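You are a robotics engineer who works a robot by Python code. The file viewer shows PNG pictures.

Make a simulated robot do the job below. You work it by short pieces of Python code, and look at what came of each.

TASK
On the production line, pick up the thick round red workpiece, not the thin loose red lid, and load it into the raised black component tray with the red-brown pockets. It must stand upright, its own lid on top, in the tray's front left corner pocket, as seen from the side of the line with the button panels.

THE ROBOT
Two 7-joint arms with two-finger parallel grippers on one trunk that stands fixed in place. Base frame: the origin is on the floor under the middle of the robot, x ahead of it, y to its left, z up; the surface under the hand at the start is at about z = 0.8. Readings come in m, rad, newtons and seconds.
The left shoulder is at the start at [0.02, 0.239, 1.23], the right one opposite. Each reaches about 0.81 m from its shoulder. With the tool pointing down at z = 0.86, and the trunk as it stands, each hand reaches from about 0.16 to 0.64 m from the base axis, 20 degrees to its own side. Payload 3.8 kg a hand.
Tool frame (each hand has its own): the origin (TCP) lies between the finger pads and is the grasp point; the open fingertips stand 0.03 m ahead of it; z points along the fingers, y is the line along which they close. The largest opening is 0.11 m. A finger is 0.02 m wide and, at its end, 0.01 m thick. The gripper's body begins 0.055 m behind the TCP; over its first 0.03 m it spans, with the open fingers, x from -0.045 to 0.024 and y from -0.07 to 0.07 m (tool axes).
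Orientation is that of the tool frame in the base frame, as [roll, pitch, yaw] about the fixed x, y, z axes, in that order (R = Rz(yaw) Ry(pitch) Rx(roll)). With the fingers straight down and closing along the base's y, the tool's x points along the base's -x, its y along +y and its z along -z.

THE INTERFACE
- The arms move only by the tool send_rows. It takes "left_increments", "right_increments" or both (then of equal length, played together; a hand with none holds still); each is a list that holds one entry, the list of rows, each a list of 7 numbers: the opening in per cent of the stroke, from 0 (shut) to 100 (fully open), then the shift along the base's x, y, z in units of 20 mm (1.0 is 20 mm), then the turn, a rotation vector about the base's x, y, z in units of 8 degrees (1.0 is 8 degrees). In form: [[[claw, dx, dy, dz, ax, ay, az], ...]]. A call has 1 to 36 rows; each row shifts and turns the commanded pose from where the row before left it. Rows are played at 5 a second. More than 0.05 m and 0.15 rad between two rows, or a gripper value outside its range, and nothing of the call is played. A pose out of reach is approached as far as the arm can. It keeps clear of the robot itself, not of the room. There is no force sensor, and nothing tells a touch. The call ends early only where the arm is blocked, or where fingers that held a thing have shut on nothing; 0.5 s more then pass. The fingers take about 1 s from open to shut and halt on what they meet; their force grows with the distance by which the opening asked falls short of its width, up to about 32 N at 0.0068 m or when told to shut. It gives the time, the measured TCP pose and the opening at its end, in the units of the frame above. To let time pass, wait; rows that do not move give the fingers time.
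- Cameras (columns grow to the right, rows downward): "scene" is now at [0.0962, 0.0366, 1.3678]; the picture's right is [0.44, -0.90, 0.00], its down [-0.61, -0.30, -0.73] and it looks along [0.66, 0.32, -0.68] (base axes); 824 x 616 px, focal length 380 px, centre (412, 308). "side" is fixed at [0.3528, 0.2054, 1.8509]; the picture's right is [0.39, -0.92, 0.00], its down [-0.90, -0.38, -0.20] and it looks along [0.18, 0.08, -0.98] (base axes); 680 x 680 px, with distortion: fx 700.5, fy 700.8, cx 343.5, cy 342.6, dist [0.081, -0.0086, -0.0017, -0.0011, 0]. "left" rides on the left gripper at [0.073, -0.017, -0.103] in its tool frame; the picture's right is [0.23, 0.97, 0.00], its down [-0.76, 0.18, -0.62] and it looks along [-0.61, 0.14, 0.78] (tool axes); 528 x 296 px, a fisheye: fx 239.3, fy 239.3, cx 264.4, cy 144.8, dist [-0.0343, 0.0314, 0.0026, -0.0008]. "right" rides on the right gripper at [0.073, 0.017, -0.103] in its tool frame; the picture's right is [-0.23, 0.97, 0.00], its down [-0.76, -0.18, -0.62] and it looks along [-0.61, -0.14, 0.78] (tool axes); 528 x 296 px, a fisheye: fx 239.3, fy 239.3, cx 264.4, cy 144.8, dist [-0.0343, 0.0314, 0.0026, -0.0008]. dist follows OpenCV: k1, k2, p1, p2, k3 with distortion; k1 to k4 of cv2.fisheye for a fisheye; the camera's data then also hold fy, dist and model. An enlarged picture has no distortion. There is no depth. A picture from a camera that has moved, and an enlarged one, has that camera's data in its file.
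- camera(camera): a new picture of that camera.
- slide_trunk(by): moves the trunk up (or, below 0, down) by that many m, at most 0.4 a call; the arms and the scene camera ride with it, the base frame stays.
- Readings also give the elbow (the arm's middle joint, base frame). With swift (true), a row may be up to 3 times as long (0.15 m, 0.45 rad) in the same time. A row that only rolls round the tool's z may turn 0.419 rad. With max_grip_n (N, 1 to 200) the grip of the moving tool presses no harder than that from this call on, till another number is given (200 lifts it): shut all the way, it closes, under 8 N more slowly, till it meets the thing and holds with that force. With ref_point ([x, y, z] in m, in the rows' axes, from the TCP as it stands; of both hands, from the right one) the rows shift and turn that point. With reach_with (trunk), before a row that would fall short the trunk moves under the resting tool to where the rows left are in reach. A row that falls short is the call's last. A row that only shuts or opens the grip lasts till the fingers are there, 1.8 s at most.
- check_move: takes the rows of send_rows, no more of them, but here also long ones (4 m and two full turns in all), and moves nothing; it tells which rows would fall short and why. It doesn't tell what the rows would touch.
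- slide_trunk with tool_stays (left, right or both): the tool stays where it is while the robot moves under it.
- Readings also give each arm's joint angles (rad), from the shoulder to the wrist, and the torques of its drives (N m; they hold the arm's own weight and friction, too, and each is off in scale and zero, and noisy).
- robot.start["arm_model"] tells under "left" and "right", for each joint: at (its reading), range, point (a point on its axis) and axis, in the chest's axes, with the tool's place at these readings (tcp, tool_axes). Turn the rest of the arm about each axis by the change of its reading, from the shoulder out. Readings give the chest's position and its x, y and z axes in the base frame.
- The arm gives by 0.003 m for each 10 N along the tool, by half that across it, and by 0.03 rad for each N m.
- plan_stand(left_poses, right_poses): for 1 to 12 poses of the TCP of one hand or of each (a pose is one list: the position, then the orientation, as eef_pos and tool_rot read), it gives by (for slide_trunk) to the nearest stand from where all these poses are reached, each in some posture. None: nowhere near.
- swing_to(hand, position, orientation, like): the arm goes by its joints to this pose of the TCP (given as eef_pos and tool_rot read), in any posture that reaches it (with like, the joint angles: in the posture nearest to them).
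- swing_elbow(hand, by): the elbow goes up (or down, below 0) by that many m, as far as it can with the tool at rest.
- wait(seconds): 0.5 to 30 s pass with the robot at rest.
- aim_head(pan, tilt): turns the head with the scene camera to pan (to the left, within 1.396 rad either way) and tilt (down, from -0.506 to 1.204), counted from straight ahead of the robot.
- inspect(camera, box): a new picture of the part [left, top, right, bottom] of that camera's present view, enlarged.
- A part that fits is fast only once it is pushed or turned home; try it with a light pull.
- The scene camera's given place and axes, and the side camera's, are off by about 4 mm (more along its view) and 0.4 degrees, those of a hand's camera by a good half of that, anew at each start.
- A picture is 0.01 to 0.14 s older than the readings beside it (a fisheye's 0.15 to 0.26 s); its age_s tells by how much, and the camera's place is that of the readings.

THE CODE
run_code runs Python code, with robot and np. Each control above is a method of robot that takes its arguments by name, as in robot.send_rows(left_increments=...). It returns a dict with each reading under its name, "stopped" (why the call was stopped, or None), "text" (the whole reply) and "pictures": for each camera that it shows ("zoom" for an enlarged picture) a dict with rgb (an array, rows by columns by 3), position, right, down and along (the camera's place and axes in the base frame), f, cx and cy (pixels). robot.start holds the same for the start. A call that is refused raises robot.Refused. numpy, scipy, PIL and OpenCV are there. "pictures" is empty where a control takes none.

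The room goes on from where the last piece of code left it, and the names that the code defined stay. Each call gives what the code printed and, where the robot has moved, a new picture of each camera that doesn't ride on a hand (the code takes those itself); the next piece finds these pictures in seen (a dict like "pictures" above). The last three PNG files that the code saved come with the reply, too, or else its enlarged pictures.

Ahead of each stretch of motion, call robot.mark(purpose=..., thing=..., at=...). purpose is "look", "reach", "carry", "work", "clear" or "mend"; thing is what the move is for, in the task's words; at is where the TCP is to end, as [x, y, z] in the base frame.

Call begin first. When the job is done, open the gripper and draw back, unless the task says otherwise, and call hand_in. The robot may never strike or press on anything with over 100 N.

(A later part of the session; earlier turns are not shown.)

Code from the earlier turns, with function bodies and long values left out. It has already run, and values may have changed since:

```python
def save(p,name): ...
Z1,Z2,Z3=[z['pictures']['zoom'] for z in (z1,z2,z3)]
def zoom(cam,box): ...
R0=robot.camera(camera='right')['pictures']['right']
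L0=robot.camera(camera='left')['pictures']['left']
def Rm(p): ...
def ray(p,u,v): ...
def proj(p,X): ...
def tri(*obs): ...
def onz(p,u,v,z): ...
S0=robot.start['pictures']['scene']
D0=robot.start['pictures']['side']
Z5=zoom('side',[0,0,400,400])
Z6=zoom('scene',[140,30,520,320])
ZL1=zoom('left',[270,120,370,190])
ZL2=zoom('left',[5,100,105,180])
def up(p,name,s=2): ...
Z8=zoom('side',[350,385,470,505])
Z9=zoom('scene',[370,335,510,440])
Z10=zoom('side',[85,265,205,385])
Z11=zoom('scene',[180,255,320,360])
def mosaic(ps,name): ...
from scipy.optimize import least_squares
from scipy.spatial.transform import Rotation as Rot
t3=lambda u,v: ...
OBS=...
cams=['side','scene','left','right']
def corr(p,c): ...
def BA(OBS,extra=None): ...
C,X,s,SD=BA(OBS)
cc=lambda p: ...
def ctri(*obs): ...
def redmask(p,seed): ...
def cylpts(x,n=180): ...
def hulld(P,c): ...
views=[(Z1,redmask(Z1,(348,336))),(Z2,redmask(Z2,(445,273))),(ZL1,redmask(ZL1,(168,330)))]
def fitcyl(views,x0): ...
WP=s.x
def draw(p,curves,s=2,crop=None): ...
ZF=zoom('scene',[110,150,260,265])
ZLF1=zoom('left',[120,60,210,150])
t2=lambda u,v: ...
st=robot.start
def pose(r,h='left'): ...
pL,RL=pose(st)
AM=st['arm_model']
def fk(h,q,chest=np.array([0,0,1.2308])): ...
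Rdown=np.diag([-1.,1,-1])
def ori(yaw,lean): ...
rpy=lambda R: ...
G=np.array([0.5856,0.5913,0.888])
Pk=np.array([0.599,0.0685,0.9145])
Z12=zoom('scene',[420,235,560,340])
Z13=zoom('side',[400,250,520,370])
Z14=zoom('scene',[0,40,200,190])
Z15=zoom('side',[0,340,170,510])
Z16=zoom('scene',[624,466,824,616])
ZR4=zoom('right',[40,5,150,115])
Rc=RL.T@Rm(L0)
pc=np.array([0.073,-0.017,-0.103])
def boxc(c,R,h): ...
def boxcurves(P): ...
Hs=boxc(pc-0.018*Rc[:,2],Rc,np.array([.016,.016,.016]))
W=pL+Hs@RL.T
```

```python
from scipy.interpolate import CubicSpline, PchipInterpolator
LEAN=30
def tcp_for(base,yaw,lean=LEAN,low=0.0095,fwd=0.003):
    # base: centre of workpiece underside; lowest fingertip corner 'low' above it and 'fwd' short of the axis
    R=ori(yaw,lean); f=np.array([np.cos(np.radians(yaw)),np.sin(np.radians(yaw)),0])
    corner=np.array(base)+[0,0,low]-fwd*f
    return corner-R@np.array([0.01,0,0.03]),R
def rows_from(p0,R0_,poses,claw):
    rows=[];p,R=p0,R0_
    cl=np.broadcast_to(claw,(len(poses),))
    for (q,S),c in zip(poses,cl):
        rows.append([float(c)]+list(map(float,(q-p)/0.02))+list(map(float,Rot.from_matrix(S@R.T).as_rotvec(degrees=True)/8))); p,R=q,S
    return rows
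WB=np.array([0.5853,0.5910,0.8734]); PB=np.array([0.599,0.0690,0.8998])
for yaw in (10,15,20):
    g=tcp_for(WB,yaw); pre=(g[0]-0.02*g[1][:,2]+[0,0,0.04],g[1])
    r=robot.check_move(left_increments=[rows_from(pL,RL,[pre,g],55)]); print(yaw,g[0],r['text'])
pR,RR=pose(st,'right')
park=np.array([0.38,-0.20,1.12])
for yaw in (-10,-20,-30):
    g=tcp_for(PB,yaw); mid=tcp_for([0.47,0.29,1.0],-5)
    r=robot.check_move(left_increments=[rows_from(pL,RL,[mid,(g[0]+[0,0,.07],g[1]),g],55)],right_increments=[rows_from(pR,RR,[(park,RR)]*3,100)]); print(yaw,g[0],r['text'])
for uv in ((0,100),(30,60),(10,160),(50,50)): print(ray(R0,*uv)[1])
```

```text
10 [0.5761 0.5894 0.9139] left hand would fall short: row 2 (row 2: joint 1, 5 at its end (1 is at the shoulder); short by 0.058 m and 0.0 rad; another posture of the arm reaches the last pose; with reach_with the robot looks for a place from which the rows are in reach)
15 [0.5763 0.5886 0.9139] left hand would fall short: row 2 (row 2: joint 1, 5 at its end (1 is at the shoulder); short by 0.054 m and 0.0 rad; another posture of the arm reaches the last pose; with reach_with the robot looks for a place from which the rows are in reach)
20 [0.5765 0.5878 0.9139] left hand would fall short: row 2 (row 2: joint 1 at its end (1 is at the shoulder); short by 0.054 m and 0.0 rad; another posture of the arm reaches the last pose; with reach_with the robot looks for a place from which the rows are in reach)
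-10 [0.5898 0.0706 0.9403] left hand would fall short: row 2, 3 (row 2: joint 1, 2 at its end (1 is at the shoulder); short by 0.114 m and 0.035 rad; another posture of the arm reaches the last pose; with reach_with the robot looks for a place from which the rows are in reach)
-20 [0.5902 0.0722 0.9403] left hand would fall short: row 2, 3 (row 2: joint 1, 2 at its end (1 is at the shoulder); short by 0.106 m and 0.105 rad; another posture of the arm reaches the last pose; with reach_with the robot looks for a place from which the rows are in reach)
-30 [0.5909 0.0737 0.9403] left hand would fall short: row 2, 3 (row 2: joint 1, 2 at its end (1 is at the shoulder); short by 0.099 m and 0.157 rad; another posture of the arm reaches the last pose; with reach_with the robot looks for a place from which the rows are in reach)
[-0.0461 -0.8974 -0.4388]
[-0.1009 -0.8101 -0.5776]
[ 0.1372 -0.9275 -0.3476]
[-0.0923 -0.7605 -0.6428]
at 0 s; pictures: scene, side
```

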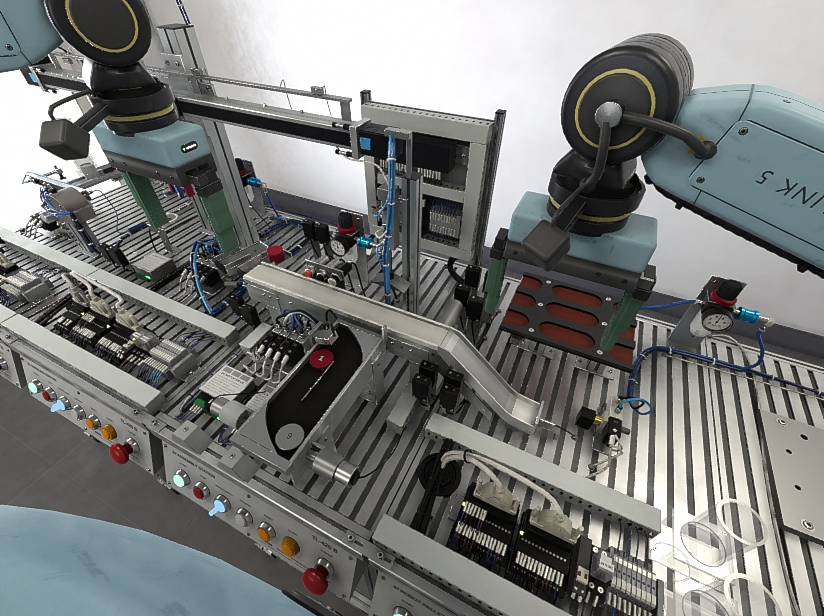

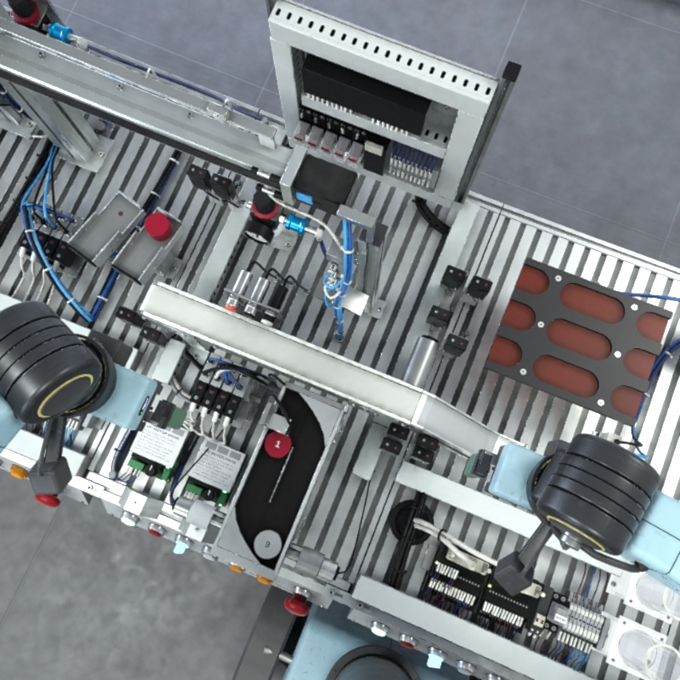

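```python
rng=np.array(AM['left']['range']); q0=np.array(st['left_joint angles'])
def ik(p,R,qi,chest=np.array([0,0,1.2308]),h='left',w=1e-3,elbz=None):
    def res(q):
        t,S,pts=fk(h,q,chest); r=np.r_[t-p,0.2*Rot.from_matrix(S@R.T).as_rotvec(),w*(q-qi)]
        if elbz is not None: r=np.r_[r,0.05*(pts[3,2]-elbz)]
        return r
    s=least_squares(res,np.clip(qi,rng[:,0]+.03,rng[:,1]-.03),bounds=(rng[:,0]+.02,rng[:,1]-.02)); return s.x,np.linalg.norm(s.fun[:6])
qi=np.array([1.3,0.9,1.3,0.7,1.5,-1.0,0.])
for dz in (0,-0.08):
  ch=np.array([0,0,1.2308+dz]); print('trunk',dz)
  for name,g in (('grasp',tcp_for(WB,12)),('pre',tcp_for(WB+[-.04,-.01,.09],12)),('mid',tcp_for([0.47,0.29,1.0],-5)),('preplace',tcp_for(PB+[0,0,.05],-20)),('place',tcp_for(PB,-20))):
    for ez in (1.08,1.15,1.22):
        best=min((ik(*g,np.array(x),ch,elbz=ez+dz/2) for x in ([1.3,0.9,1.3,0.7,1.5,-1.0,0.],[1.3,0.9,-1.3,0.7,1.5,-1.0,0.])),key=lambda a:a[1])
        q,e=best; print(name,ez,np.round(q,2),round(e,4),fk('left',q,ch)[2][3])
```

```text
trunk 0
grasp 1.08 [ 0.79  0.81 -0.39  0.85  0.88 -1.08 -0.08] 0.0 [0.2031 0.4649 1.0888]
grasp 1.15 [ 1.12  0.99 -1.28  0.85  1.42 -0.81  0.06] 0.0 [0.203  0.4935 1.1505]
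grasp 1.22 [ 1.55  0.95 -2.23  0.85  2.05 -0.55 -0.01] 0.0 [0.2269 0.4869 1.2087]
pre 1.08 [ 0.64  0.91 -0.13  1.27  0.83 -1.39  0.04] 0.0 [0.164  0.4903 1.0864]
pre 1.15 [ 0.88  1.16 -0.75  1.27  1.17 -1.14  0.22] 0.0 [0.1462 0.5269 1.1539]
pre 1.22 [ 1.48  1.25 -1.65  1.27  1.45 -0.9   0.29] 0.0 [0.149  0.5354 1.2168]
mid 1.08 [ 0.66  0.92 -0.52  2.13  0.89 -1.63  0.68] 0.0 [0.1673 0.4864 1.083 ]
mid 1.15 [ 0.98  1.11 -0.95  2.13  1.01 -1.41  0.83] 0.0 [0.1672 0.5161 1.1518]
mid 1.22 [ 1.48  1.18 -1.56  2.13  1.09 -1.21  0.96] 0.0 [0.1706 0.5251 1.2181]
preplace 1.08 [ 1.03  0.31 -0.97  1.44  0.72 -1.41  0.52] 0.0 [0.2984 0.3128 1.083 ]
preplace 1.15 [ 1.29  0.41 -1.38  1.44  0.97 -1.2   0.71] 0.0 [0.3167 0.3403 1.1503]
preplace 1.22 [ 1.55  0.41 -1.78  1.44  1.19 -0.97  0.85] 0.0 [0.3273 0.3399 1.2181]
place 1.08 [ 1.04  0.34 -1.12  1.39  0.75 -1.25  0.57] 0.0 [0.2956 0.321  1.082 ]
place 1.15 [ 1.3   0.4  -1.55  1.39  0.98 -1.04  0.77] 0.0 [0.3176 0.3368 1.1493]
place 1.22 [ 1.56  0.35 -1.97  1.39  1.19 -0.81  0.92] 0.0 [0.3319 0.3245 1.2169]
trunk -0.08
grasp 1.08 [ 0.91  0.93 -0.53  0.99  0.98 -1.21  0.02] 0.0 [0.1969 0.489  1.0462]
grasp 1.15 [ 1.3   1.08 -1.37  0.99  1.42 -0.95  0.13] 0.0 [0.1917 0.5102 1.1097]
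grasp 1.22 [ 1.78  1.02 -2.26  0.99  1.91 -0.69  0.1 ] 0.0 [0.2069 0.5024 1.1714]
pre 1.08 [ 0.83  0.98 -0.23  1.29  0.89 -1.53  0.08] 0.0 [0.1761 0.5025 1.0464]
pre 1.15 [ 1.16  1.21 -0.92  1.29  1.25 -1.27  0.22] 0.0 [0.1505 0.5327 1.113 ]
pre 1.22 [ 1.82  1.26 -1.87  1.29  1.53 -1.03  0.27] 0.0 [0.1451 0.5365 1.1743]
mid 1.08 [ 0.91  0.92 -0.54  2.12  1.05 -1.78  0.71] 0.0 [0.1984 0.4866 1.0431]
mid 1.15 [ 1.24  1.11 -0.99  2.12  1.19 -1.54  0.83] 0.0 [0.1826 0.516  1.1115]
mid 1.22 [ 1.75  1.17 -1.6   2.12  1.3  -1.31  0.9 ] 0.0 [0.1708 0.524  1.1775]
preplace 1.08 [ 1.17  0.3  -0.93  1.47  0.81 -1.55  0.53] 0.0 [0.3164 0.312  1.0431]
preplace 1.15 [ 1.42  0.41 -1.33  1.47  1.08 -1.33  0.69] 0.0 [0.3242 0.3419 1.1105]
preplace 1.22 [ 1.68  0.42 -1.71  1.47  1.31 -1.09  0.79] 0.0 [0.3246 0.3451 1.1784]
place 1.08 [ 1.17  0.36 -1.1   1.46  0.86 -1.39  0.6 ] 0.0 [0.3117 0.3276 1.0419]
place 1.15 [ 1.43  0.43 -1.5   1.46  1.09 -1.17  0.76] 0.0 [0.323  0.3451 1.1096]
place 1.22 [ 1.69  0.4  -1.89  1.46  1.31 -0.93  0.86] 0.0 [0.3273 0.3371 1.1775]
at 0 s; pictures: none, as the robot has not moved
```

```python
YG=12
g=tcp_for(WB,YG); pre=tcp_for(WB+[-.035,-.0075,.085],YG)
qpre,e=ik(*pre,np.array([0.88,1.16,-0.75,1.27,1.17,-1.14,0.22]),elbz=1.16); print(qpre,e,pre[0])
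def gridbox(c,R,h,n=5):
    a=np.linspace(-1,1,n); s=np.array(np.meshgrid(a,a,a)).reshape(3,-1).T; return np.array(c)+(s*h)@R.T
def handpts(gap):
    I=np.eye(3)
    return np.r_[gridbox([0,gap/2+.005,.015],I,[.01,.005,.015]),gridbox([0,-gap/2-.005,.015],I,[.01,.005,.015]),
      gridbox([0,gap/2+.009,-.03],I,[.013,.009,.035]),gridbox([0,-gap/2-.009,-.03],I,[.013,.009,.035]),
      gridbox([-.0105,0,-.082],I,[.0345,.07,.027],9),gridbox(pc-0.014*Rc[:,2],Rc,[.013,.013,.014]),gridbox([0,0,-.17],I,[.045,.045,.065],7)]
OB={'conv':([.452,.156,.8],[.506,.549,.937]),'beam':([.605,.31,1.115],[.68,1.3,1.22]),'post':([.55,.26,.8],[.64,.34,1.19]),'hose':([.52,.275,.8],[.56,.30,1.03]),
    'bracket':([.505,.36,.8],[.57,.45,.96]),'sens':([.567,.122,.8],[.587,.154,.945]),'sens2':([.597,.156,.8],[.68,.19,.936]),'sens3':([.655,.12,.8],[.68,.155,.945]),'motor':([.5,.155,.8],[.575,.19,.935]),
    'sensL':([.655,.50,.8],[.68,.575,.934]),'reg':([.60,.40,.8],[.68,.48,.995]),'chute':([.452,.0,.8],[.506,.156,.937]),'feeder':([.22,.22,.8],[.46,.35,.965]),'gantrypost':([.63,.72,.8],[.70,.80,1.4])}
def clear(p,R,gap,extra=None):
    P=handpts(gap); 
    if extra is not None: P=np.r_[P,extra]
    P=p+P@R.T
    d={k:np.linalg.norm(np.maximum(0,np.maximum(np.array(a)-P,P-np.array(b))),axis=1).min() for k,(a,b) in OB.items()}
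    return [(k,round(float(d[k]),3)) for k in sorted(d,key=d.get)[:2]]
for s_ in np.linspace(0,1,11):
    p,R,pts=fk('left',q0+(qpre-q0)*s_); print(round(s_,1),p,R[:,2],clear(p,R,.11))
print('grasp',clear(*g,.06))
for y in (-10,-20,-30): print('place',y,clear(*tcp_for(PB,y),.055))
```

```text
[ 0.9417  1.1631 -0.8529  1.2307  1.2023 -1.0968  0.2079] 1.1978593101104751e-06 [0.5412 0.5816 0.9989]
0.0 [0.3473 0.4513 1.135 ] [-0.0017 -0.0003 -1.    ] [('feeder', 0.145), ('post', 0.163)]
0.1 [0.3609 0.4837 1.1269] [ 0.0856 -0.0229 -0.9961] [('feeder', 0.149), ('post', 0.164)]
0.2 [0.3736 0.5135 1.1149] [ 0.163  -0.0354 -0.986 ] [('feeder', 0.156), ('conv', 0.163)]
0.3 [0.3865 0.5392 1.0993] [ 0.2295 -0.0395 -0.9725] [('conv', 0.145), ('bracket', 0.15)]
0.4 [0.4008 0.5602 1.0811] [ 0.2852 -0.0366 -0.9578] [('conv', 0.125), ('bracket', 0.134)]
0.5 [0.4172 0.5757 1.0616] [ 0.3313 -0.0278 -0.9431] [('conv', 0.102), ('bracket', 0.119)]
0.6 [0.4364 0.5858 1.0422] [ 0.3695 -0.0136 -0.9291] [('conv', 0.081), ('bracket', 0.104)]
0.7 [0.4586 0.5907 1.0247] [ 0.402   0.0062 -0.9156] [('conv', 0.063), ('bracket', 0.09)]
0.8 [0.4837 0.591  1.0107] [ 0.4311  0.032  -0.9017] [('conv', 0.047), ('bracket', 0.081)]
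0.9 [0.5114 0.5876 1.0016] [ 0.4594  0.0644 -0.8859] [('conv', 0.043), ('reg', 0.07)]
1.0 [0.5412 0.5816 0.9989] [ 0.4891  0.104  -0.866 ] [('reg', 0.045), ('beam', 0.056)]
grasp [('conv', 0.017), ('reg', 0.042)]
place -10 [('sens', 0.004), ('motor', 0.038)]
place -20 [('sens', 0.003), ('sens3', 0.036)]
place -30 [('sens', 0.01), ('sens3', 0.033)]
at 0 s; pictures: none, as the robot has not moved
```

```python
robot.mark(purpose='reach',thing='thick round red workpiece',at=[float(v) for v in g[0]])
r=robot.swing_to(hand='left',position=[float(v) for v in pre[0]],orientation=[float(v) for v in rpy(pre[1])],like=[float(v) for v in qpre]); print(r['text'])
r1=r
L1=robot.camera(camera='left')['pictures']['left'];L1['cam']='left'
uv=proj(cc(L1),WB+[0,0,.012])[0]; print(uv)
ZL3=zoom('left',[int(uv[0]-45),int(uv[1]-45),int(uv[0]+45),int(uv[1]+45)] if uv[1]>45 else [int(uv[0]-45),0,int(uv[0]+45),90]);ZL3['cam']='left'
up(L1,'a.png',3); save(draw(ZL3,cylpts(WP),2),'b.png')
```

```text
t: 2.7
left_eef_pos: [0.5421, 0.5816, 0.9986]
left_tool_rot: [-3.139, 0.523, -2.928]
left_finger_gap: 0.1099
left_joint angles: [0.923, 1.154, -0.817, 1.229, 1.189, -1.114, 0.204]
left_joint torques: [9.95, 8.62, 6.02, 1.69, -0.12, 0.31, 0.02]
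left_elbow: [0.152, 0.5252, 1.1543]
right_eef_pos: [0.42, 0.0257, 1.1041]
right_tool_rot: [3.141, 0.0, 3.141]
right_finger_gap: 0.1099
right_joint angles: [1.543, 0.143, -1.337, 1.553, -1.604, 1.799, -1.738]
right_joint torques: [11.86, 1.42, 5.31, 1.41, -0.07, 0.02, -0.27]
right_elbow: [0.3422, -0.2567, 1.2276]
trunk travel left (down, up): [-0.327, 0.243]
chest position: [-0.001, -0.0003, 1.2307]
chest axes: [[1.0, -0.0001, 0.0], [0.0001, 1.0, 0.0], [0.0, 0.0, 1.0]]
head pan, tilt: [0.454, 0.752]
[267.6656  45.4542]
at 3 s; pictures: scene, side, a.png, b.png
```

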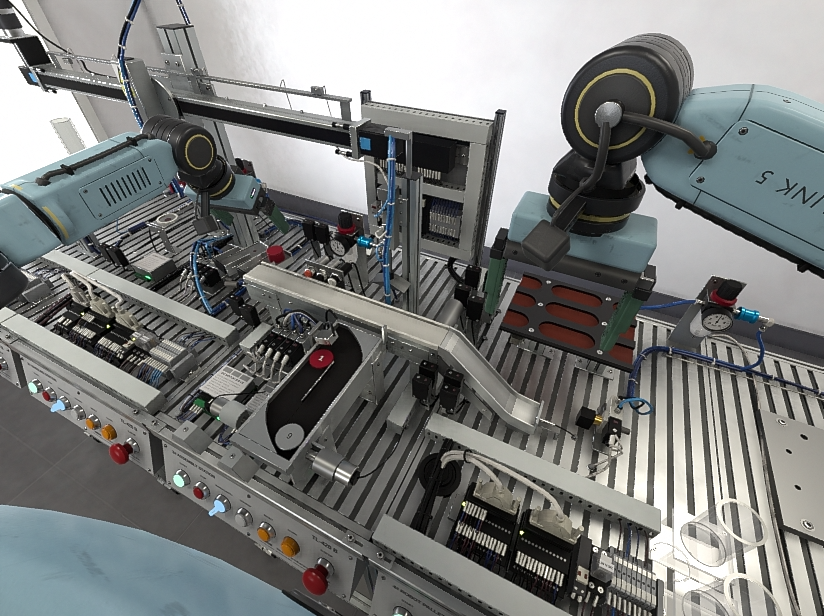

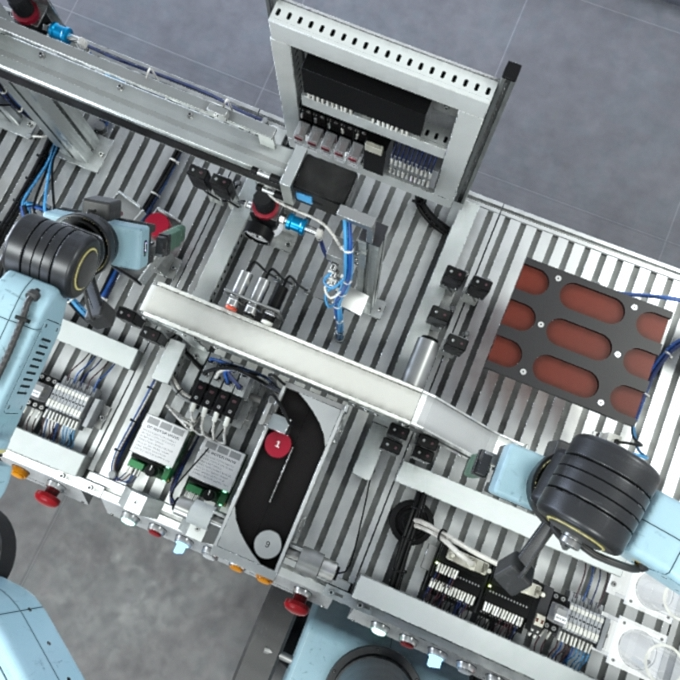

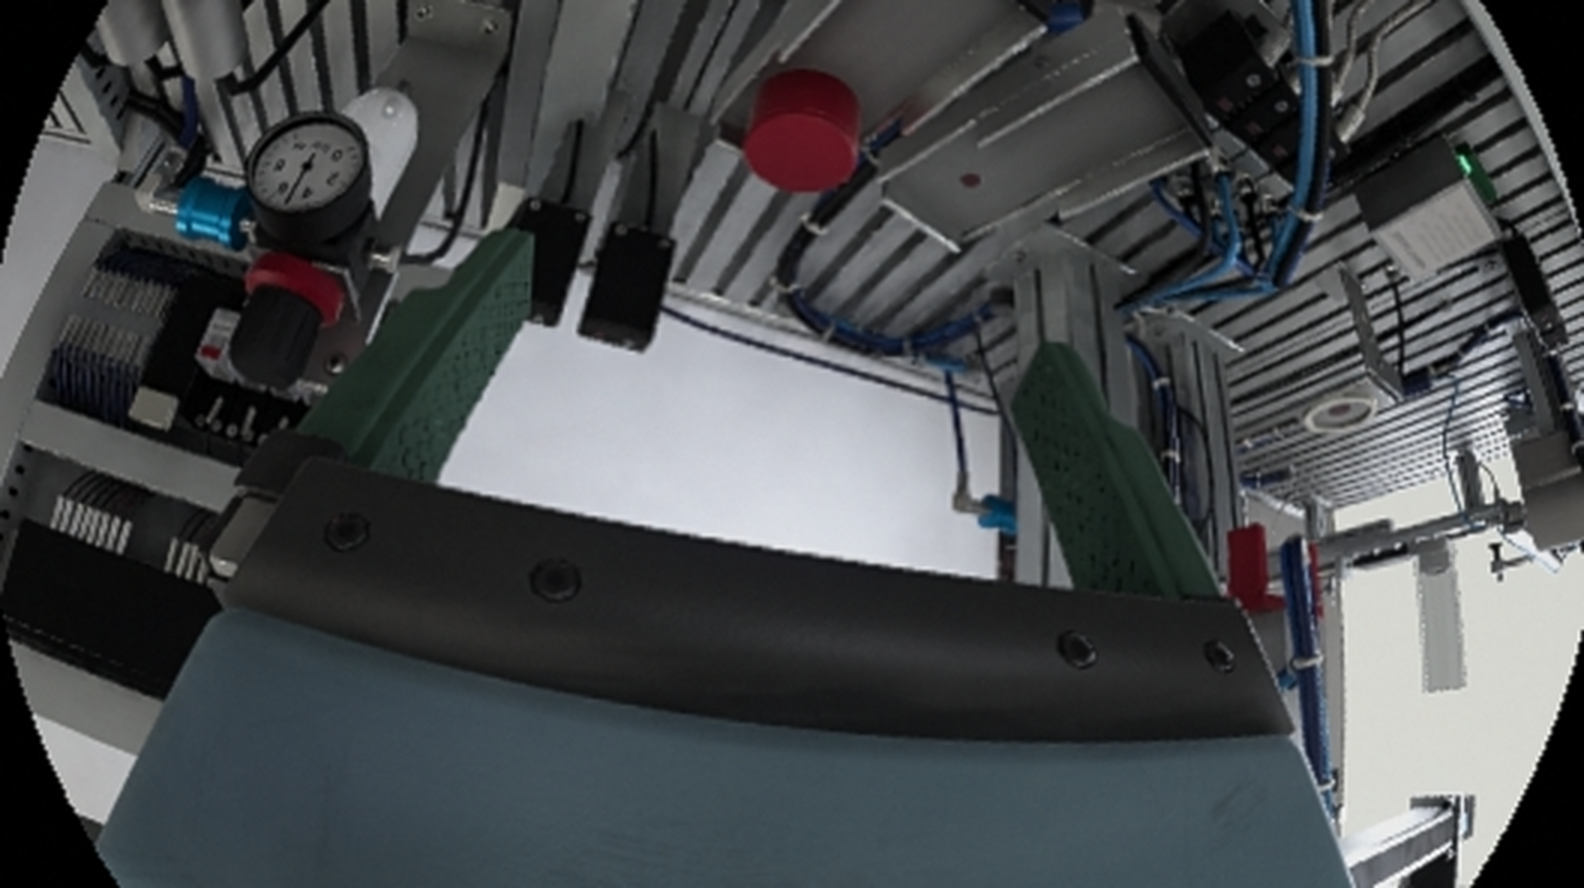

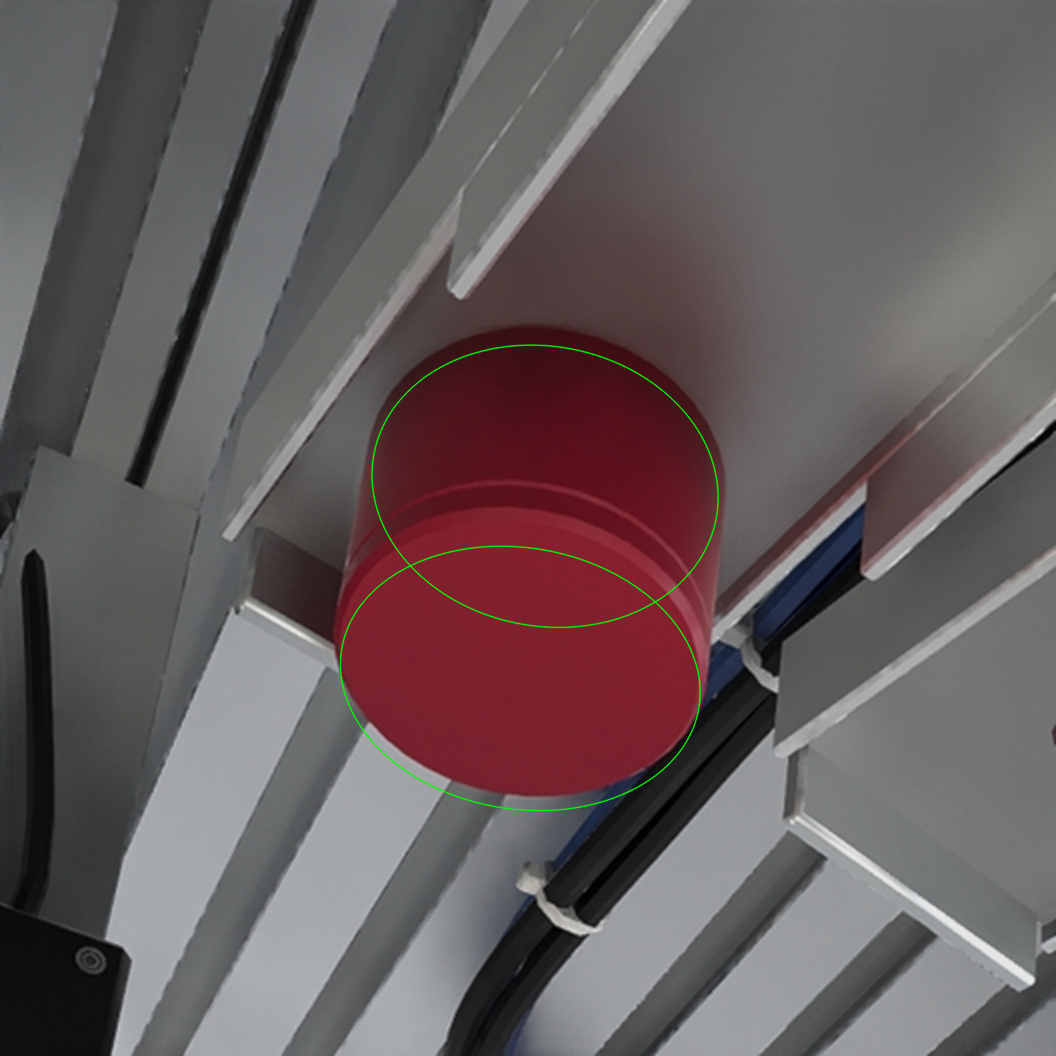

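```python
def zc(cam,box):
    p=zoom(cam,[int(b) for b in box]); p['cam']=cam; return p
ZL4=zc('left',[280,15,370,105]); ZL5=zc('left',[150,45,240,135])
Z17=zc('scene',[180,160,320,265]); Z18=zc('side',[90,170,210,290])
up(ZL4,'a.png',2);up(ZL5,'b.png',2);mosaic([Z18,Z17],'c.png')
print(fk('left',r1['left_joint angles'])[0],pre[0],r1['left_eef_pos'])
for n in ('dot',): print(proj(cc(ZL4),X[n])*2)
for n in ('g_w','h_w'): print(proj(cc(ZL5),X[n])*2)
p1,R1=pose(r1); print(R1.T@(L1['position']-p1), pre[1].T@(L1['position']-pre[0]),Rot.from_matrix(R1.T@Rm(L1)@Rc.T).as_rotvec())
print(Z17['position'],Z17['along'])
```

```text
0 680 680
680 824 616
[0.541  0.5812 0.9989] [0.5412 0.5816 0.9989] [0.5421, 0.5816, 0.9986]
[[448.2991 614.5971]]
[[746.3972 855.4134]]
[[419.7189 758.3591]]
[ 0.0731 -0.0173 -0.1031] [ 0.0723 -0.0177 -0.1025] [ 0.0028  0.0039 -0.0005]
[0.0962 0.0366 1.3677] [ 0.6564  0.3196 -0.6833]
at 3 s; pictures: a.png, b.png, c.png
```

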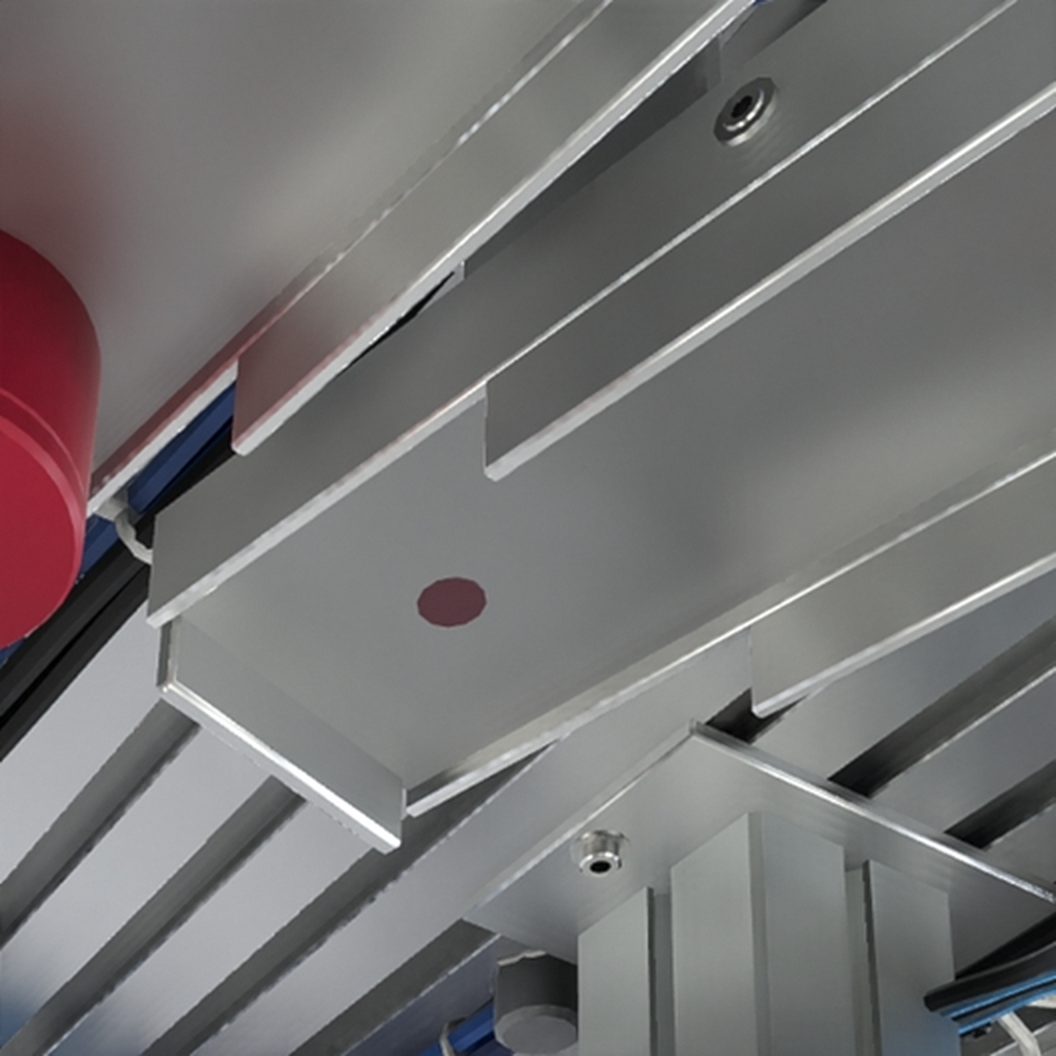

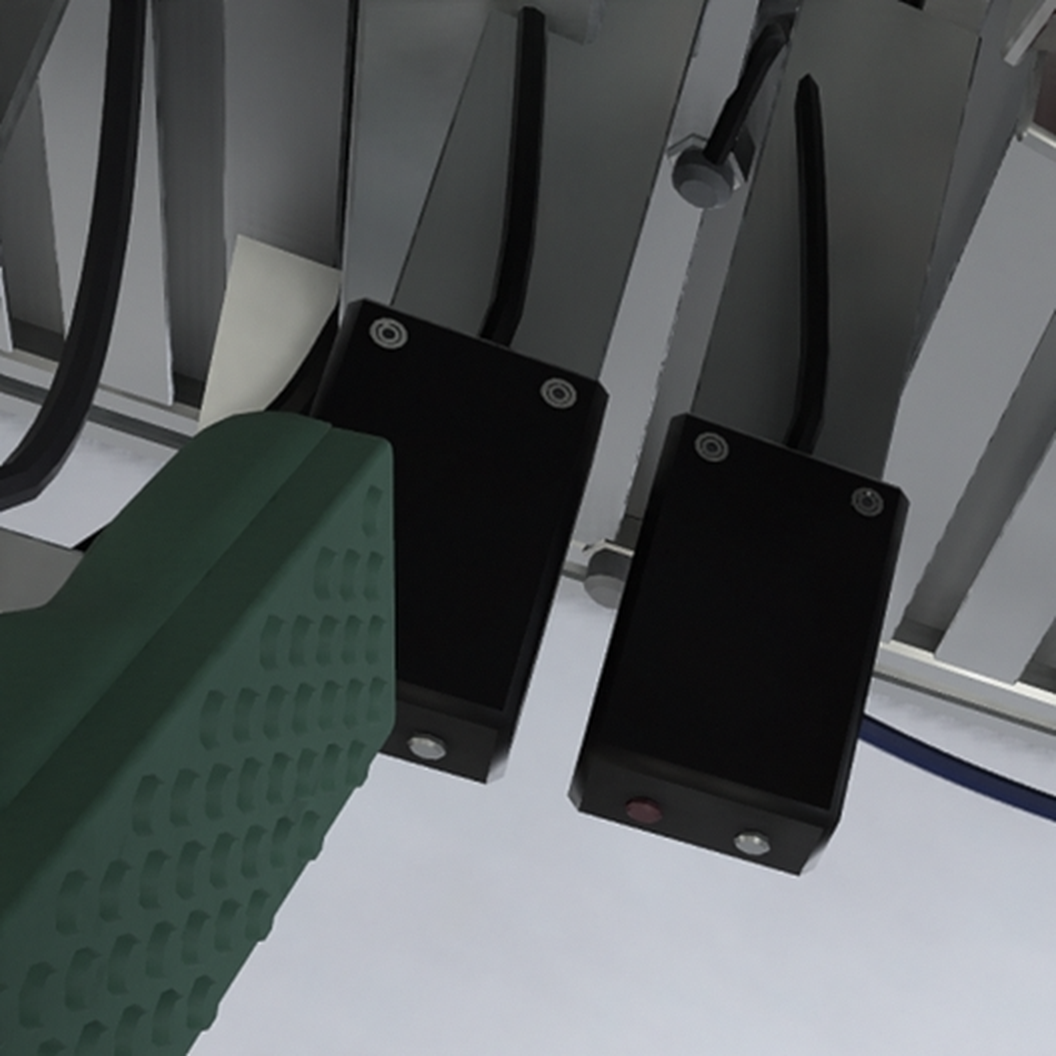

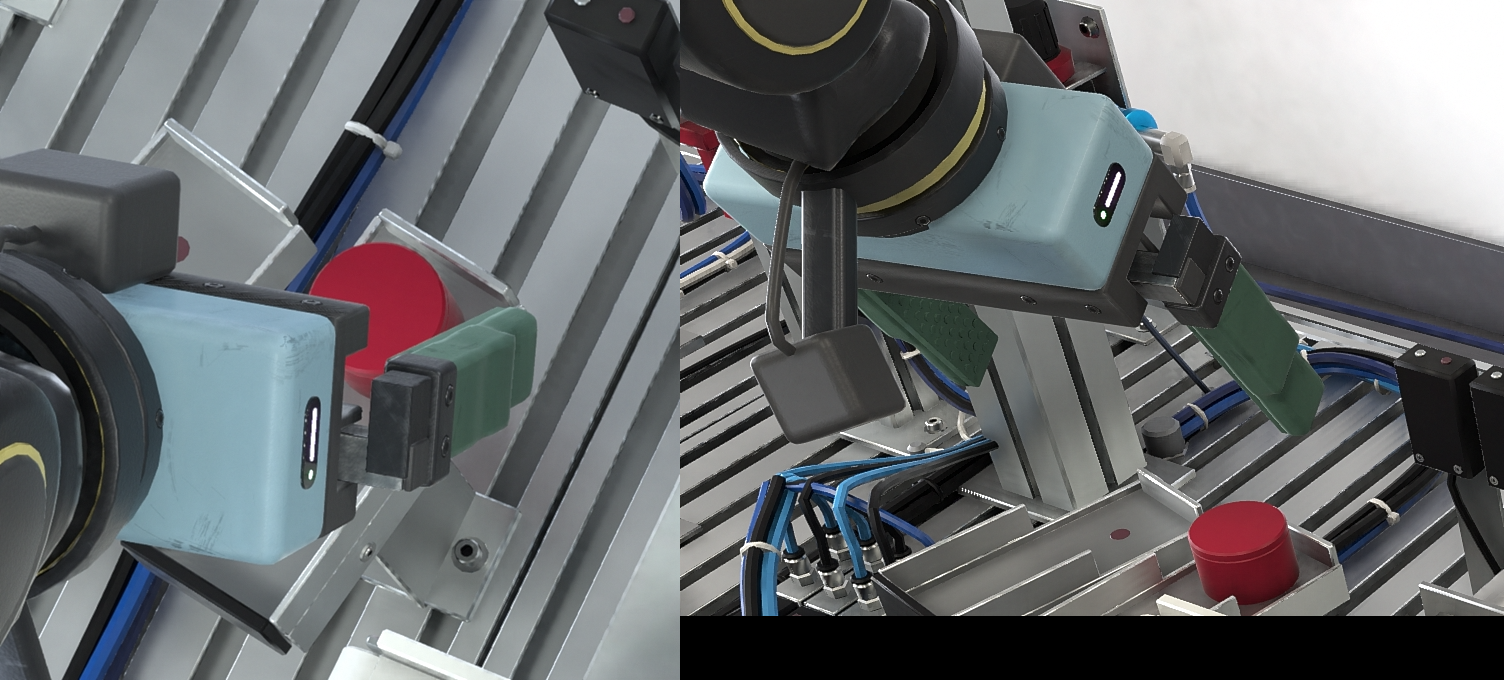

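```python
for p in (ZL1,ZL2,L0,ZLF1): p['stn']=0
for p in (ZL3,ZL4,ZL5,L1): p['stn']=1
OBS['dot'].append((ZL4,*t2(451,602))); OBS['g_w'].append((ZL5,*t2(752,845))); OBS['h_w'].append((ZL5,*t2(426,748)))
OBS['g_r']=[(Z1,578,66),(Z2,689,78),(ZL5,*t2(644,812))]
OBS['gs1']=[(Z2,658,191),(ZL5,*t2(867,501))]; OBS['gs2']=[(Z2,702,207),(ZL5,*t2(710,446))]
OBS['Rw']=[(Z1,375,455),(Z2,441,354),(ZL1,*t3(432,797)),(ZL3,*t2(457,294))]
OBS['bolt']=[(ZL1,*t3(1136,1157)),(ZL4,*t2(600,866))]
# tool-fixed points, seen by fixed cameras at stations, and by the hand camera
TOBS={'tipA':([.0098,.0555,.03],[(ZL1,0,*t3(1180,150)),(ZF,0,*t2(517,843)),(Z17,1,300,387)]),
      'tipB':([-.0098,.0555,.03],[(ZL1,0,*t3(997,487)),(ZF,0,*t2(655,770)),(Z17,1,318,339)]),
      'tipC':([.0098,-.0555,.03],[(ZLF1,0,*t2(723,317))]),'tipD':([-.0098,-.0555,.03],[(ZLF1,0,*t2(725,582))]),
      'led':([0.003,-.055,-.09],[(Z15,0,550,290),(Z14,0,756.5,449),(Z18,1,310,474),(Z17,1,423,215)])}
def avgpose(r,cmd=None):
    p,R=pose(r); f,F,_=fk('left',r['left_joint angles']); ps=[p,f];Rs=[R,F]
    if cmd is not None: ps.append(cmd[0]);Rs.append(cmd[1])
    return np.mean(ps,0),Rot.from_matrix(np.array(Rs)).mean().as_matrix()
STN=[avgpose(st),avgpose(r1,pre)]
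Rc=Rot.from_matrix(np.array([RL.T@Rm(L0),R1.T@Rm(L1)])).mean().as_matrix(); pc=np.array([0.0732,-0.0174,-0.1029])
def stnpose(i,T): return STN[i][0]+T[i,:3],Rot.from_rotvec(T[i,3:]).as_matrix()@STN[i][1]
def cam2(p,C,T):
    if p['cam']=='left':
        t,R=stnpose(p['stn'],T); p=dict(p); p['position']=t+R@pc; p['right'],p['down'],p['along']=(R@Rc).T
    return corr(p,C[p['cam']])
def BA2():
    names=list(OBS); X0=np.array([X[n] if n in X else tri(*OBS[n])[0] for n in names]); tn=list(TOBS); ns=len(STN)
    sig={'side':[.003,.003,.006]+[.005]*3,'scene':[.003,.003,.006]+[.005]*3,'left':[.002,.002,.003]+[.003]*3,'right':[.002,.002,.003]+[.004]*3}
    def un(x):
        return {c:x[6*i:6*i+6] for i,c in enumerate(cams)},x[24:24+6*ns].reshape(-1,6),dict(zip(tn,x[24+6*ns:24+6*ns+3*len(tn)].reshape(-1,3))),dict(zip(names,x[24+6*ns+3*len(tn):].reshape(-1,3)))
    def res(x):
        C,T,Y,X=un(x); r=[]; cache={}
        def cm(p):
            if id(p) not in cache: cache[id(p)]=cam2(p,C,T)
            return cache[id(p)]
        for n in names:
            for p,u,v in OBS[n]: r+=list((proj(cm(p),X[n])[0]-[u,v])/0.8)
        for n in tn:
            for p,i,u,v in TOBS[n][1]:
                t,R=stnpose(i,T); r+=list((proj(cm(p),t+R@Y[n])[0]-[u,v])/(1.0 if n=='led' else 2))
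            if n!='led': r+=list((Y[n]-TOBS[n][0])/0.0006)
        for c in cams: r+=list(C[c]/sig[c])
        r+=list((T/([.0006]*3+[.002]*3)).ravel())
        zs=np.array([X[n][2] for n in ('sBL','sML','sFL','sBR','sMR','sFR')]); r+=list((zs-zs.mean())/0.0003)
        return np.array(r)
    s=least_squares(res,np.r_[np.concatenate([C[c] for c in cams]),np.zeros(6*ns),np.array([TOBS[n][0] for n in tn]).ravel(),X0.ravel()],x_scale=0.001,max_nfev=15)
    sd=np.sqrt(np.diag(np.linalg.inv(s.jac.T@s.jac)))
    return un(s.x)+(s,un(sd)[3])
C,T,Y,X,s,SD=BA2(); print(s.cost,len(s.fun),np.abs(s.fun).max()); print(C,T,Y,sep='\n')
for n in ('sFL','sML','sFR','dot','Rw'): print(n,X[n],SD[n])
cc=lambda p:cam2(p,C,T)
v3=[(ZL3,np.array([t2(*a) for a in [(535,326),(460,337),(400,378),(374,425),(358,505),(343,580),(335,630),(345,680),(390,745),(450,781),(535,796),(620,780),(680,735),(708,670),(716,600),(723,520),(722,450),(690,390),(620,343)]]))]
def fitup(views,x0):
    def res(x):
        Tt,B=cylpts(np.r_[x[:3],0,0,x[3:]]); c_=x[:3]; 
        T2=c_+(Tt-c_)*(1-0.0008/x[3]); P=np.r_[Tt-[0,0,.0008],T2,B]
        return np.concatenate([(hulld(proj(cc(p),P),c)+(0.5 if len(c)>50 else 0))/np.sqrt(len(c))*10 for p,c in views])
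    return least_squares(res,x0,loss='cauchy',f_scale=1,x_scale=.001)
s=fitup(views+v3,[0.585,0.59,0.897,0.0172,0.024]); print(s.x); WP=np.r_[s.x[:3],0,0,s.x[3:]]
mosaic([draw(ZL3,cylpts(WP),1),draw(Z1,cylpts(WP),2,(220,220,510,490)),draw(Z2,cylpts(WP),2,(320,190,600,420))],'a.png')
```

```text
16.495357318507647 268 2.064398418804392
{'side': array([ 0.0019, -0.0001,  0.0037, -0.0011, -0.0031,  0.0047]), 'scene': array([ 0.0062,  0.0007,  0.0018, -0.0008,  0.0068, -0.0067]), 'left': array([ 0.0012, -0.0004,  0.0015, -0.0024, -0.0008,  0.0001]), 'right': array([ 0.0015,  0.0001, -0.0026,  0.0004,  0.0014,  0.0008])}
[[-0.0001  0.0002  0.0001 -0.0004 -0.0009 -0.0009]
 [-0.     -0.0001 -0.0001  0.0001 -0.0002  0.0006]]
{'tipA': array([0.0095, 0.0556, 0.0299]), 'tipB': array([-0.0095,  0.0556,  0.03  ]), 'tipC': array([ 0.0099, -0.0555,  0.03  ]), 'tipD': array([-0.0098, -0.0556,  0.03  ]), 'led': array([ 0.0059, -0.0561, -0.0875])}
sFL [0.5819 0.0398 0.9078] [0.0012 0.0012 0.0013]
sML [0.6524 0.0395 0.9077] [0.0013 0.0013 0.0013]
sFR [ 0.5817 -0.0685  0.9077] [0.0013 0.0015 0.0013]
dot [0.5861 0.6553 0.8721] [0.0009 0.0009 0.001 ]
Rw [0.5599 0.5728 0.8869] [0.0008 0.0007 0.0009]
[0.5862 0.5916 0.896  0.017  0.0235]
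0 528 528
528 580 540
1108 560 460
at 3 s; pictures: a.png
```

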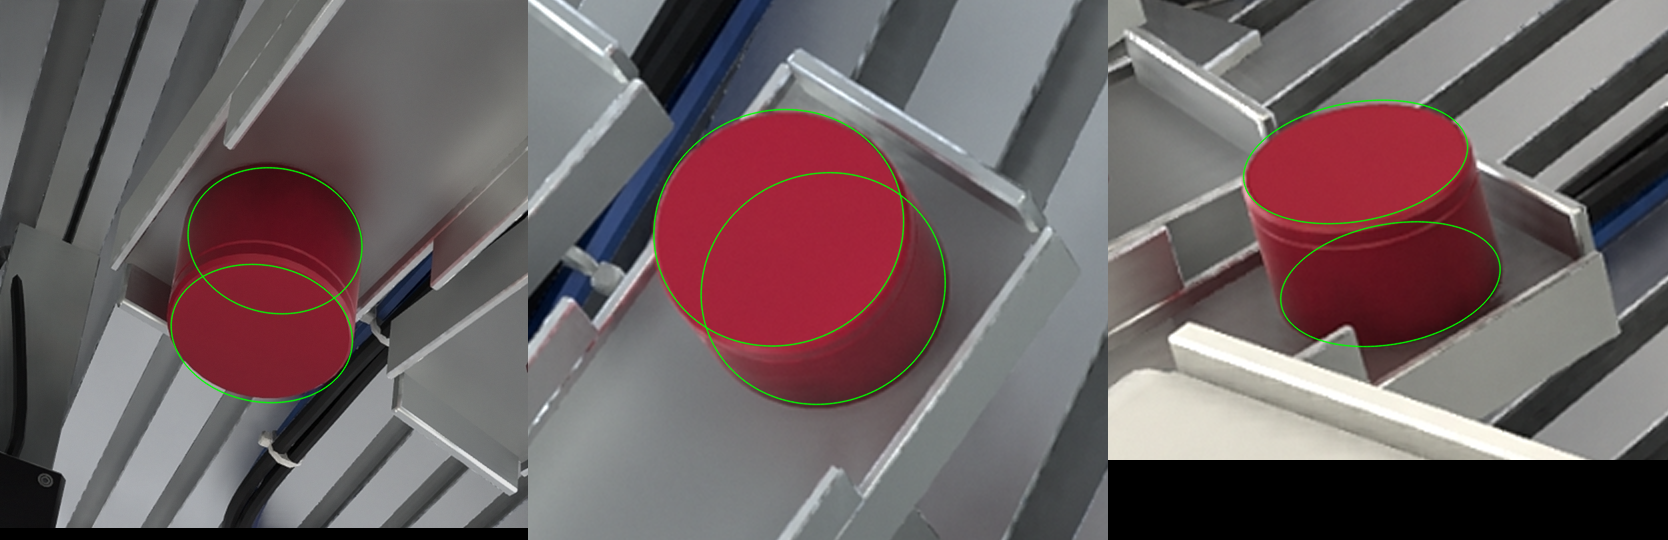

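```python
WB=np.array([0.5860,0.5916,0.8721]); g=tcp_for(WB,YG,low=0.0097)
ease=lambda n:(lambda t:t*t*(3-2*t))(np.arange(1,n+1)/n)
d=pre[0]-g[0]
poses=[(g[0]+np.r_[d[:2]*(1-s_)**1.7,d[2]*(1-s_)],g[1]) for s_ in ease(8)]
rows=rows_from(*pre,poses,[85,70,58,50,50,50,50,50])
print(robot.check_move(left_increments=[rows])['text'])
robot.mark(purpose='reach',thing='thick round red workpiece',at=[float(v) for v in g[0]])
r2=robot.send_rows(left_increments=[rows]); print(r2['text'],g[0])
STN.append(avgpose(r2,g)); T=np.r_[T,np.zeros((1,6))]
ZL6=zc('left',[175,25,345,195]); ZL6['stn']=2
Z19=zc('scene',[190,195,330,300])
save(draw(ZL6,cylpts(WP),2),'a.png'); up(Z19,'b.png',2)
```

```text
every row is in reach
t: 4.8
left_eef_pos: [0.5758, 0.5898, 0.9116]
left_tool_rot: [-3.137, 0.521, -2.928]
left_finger_gap: 0.055
left_joint angles: [0.925, 0.925, -0.824, 0.841, 1.161, -0.949, 0.007]
left_joint torques: [11.79, 8.8, 4.02, 2.47, -0.04, 0.42, 0.13]
left_elbow: [0.2007, 0.484, 1.1184]
right_eef_pos: [0.4201, 0.0256, 1.1041]
right_tool_rot: [3.141, 0.0, 3.141]
right_finger_gap: 0.1099
right_joint angles: [1.543, 0.143, -1.337, 1.553, -1.604, 1.799, -1.738]
right_joint torques: [12.15, 0.53, 4.85, 1.7, -0.16, 0.05, -0.28]
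right_elbow: [0.3422, -0.2567, 1.2276]
left joints allow a turn about the tool's z of: [2.967, -3.142]
trunk travel left (down, up): [-0.327, 0.243]
chest position: [-0.0009, -0.0004, 1.2307]
chest axes: [[1.0, 0.0, -0.0001], [0.0, 1.0, 0.0001], [0.0001, -0.0001, 1.0]]
head pan, tilt: [0.454, 0.752] [0.5769 0.5897 0.9128]
at 5 s; pictures: scene, side, a.png, b.png
```

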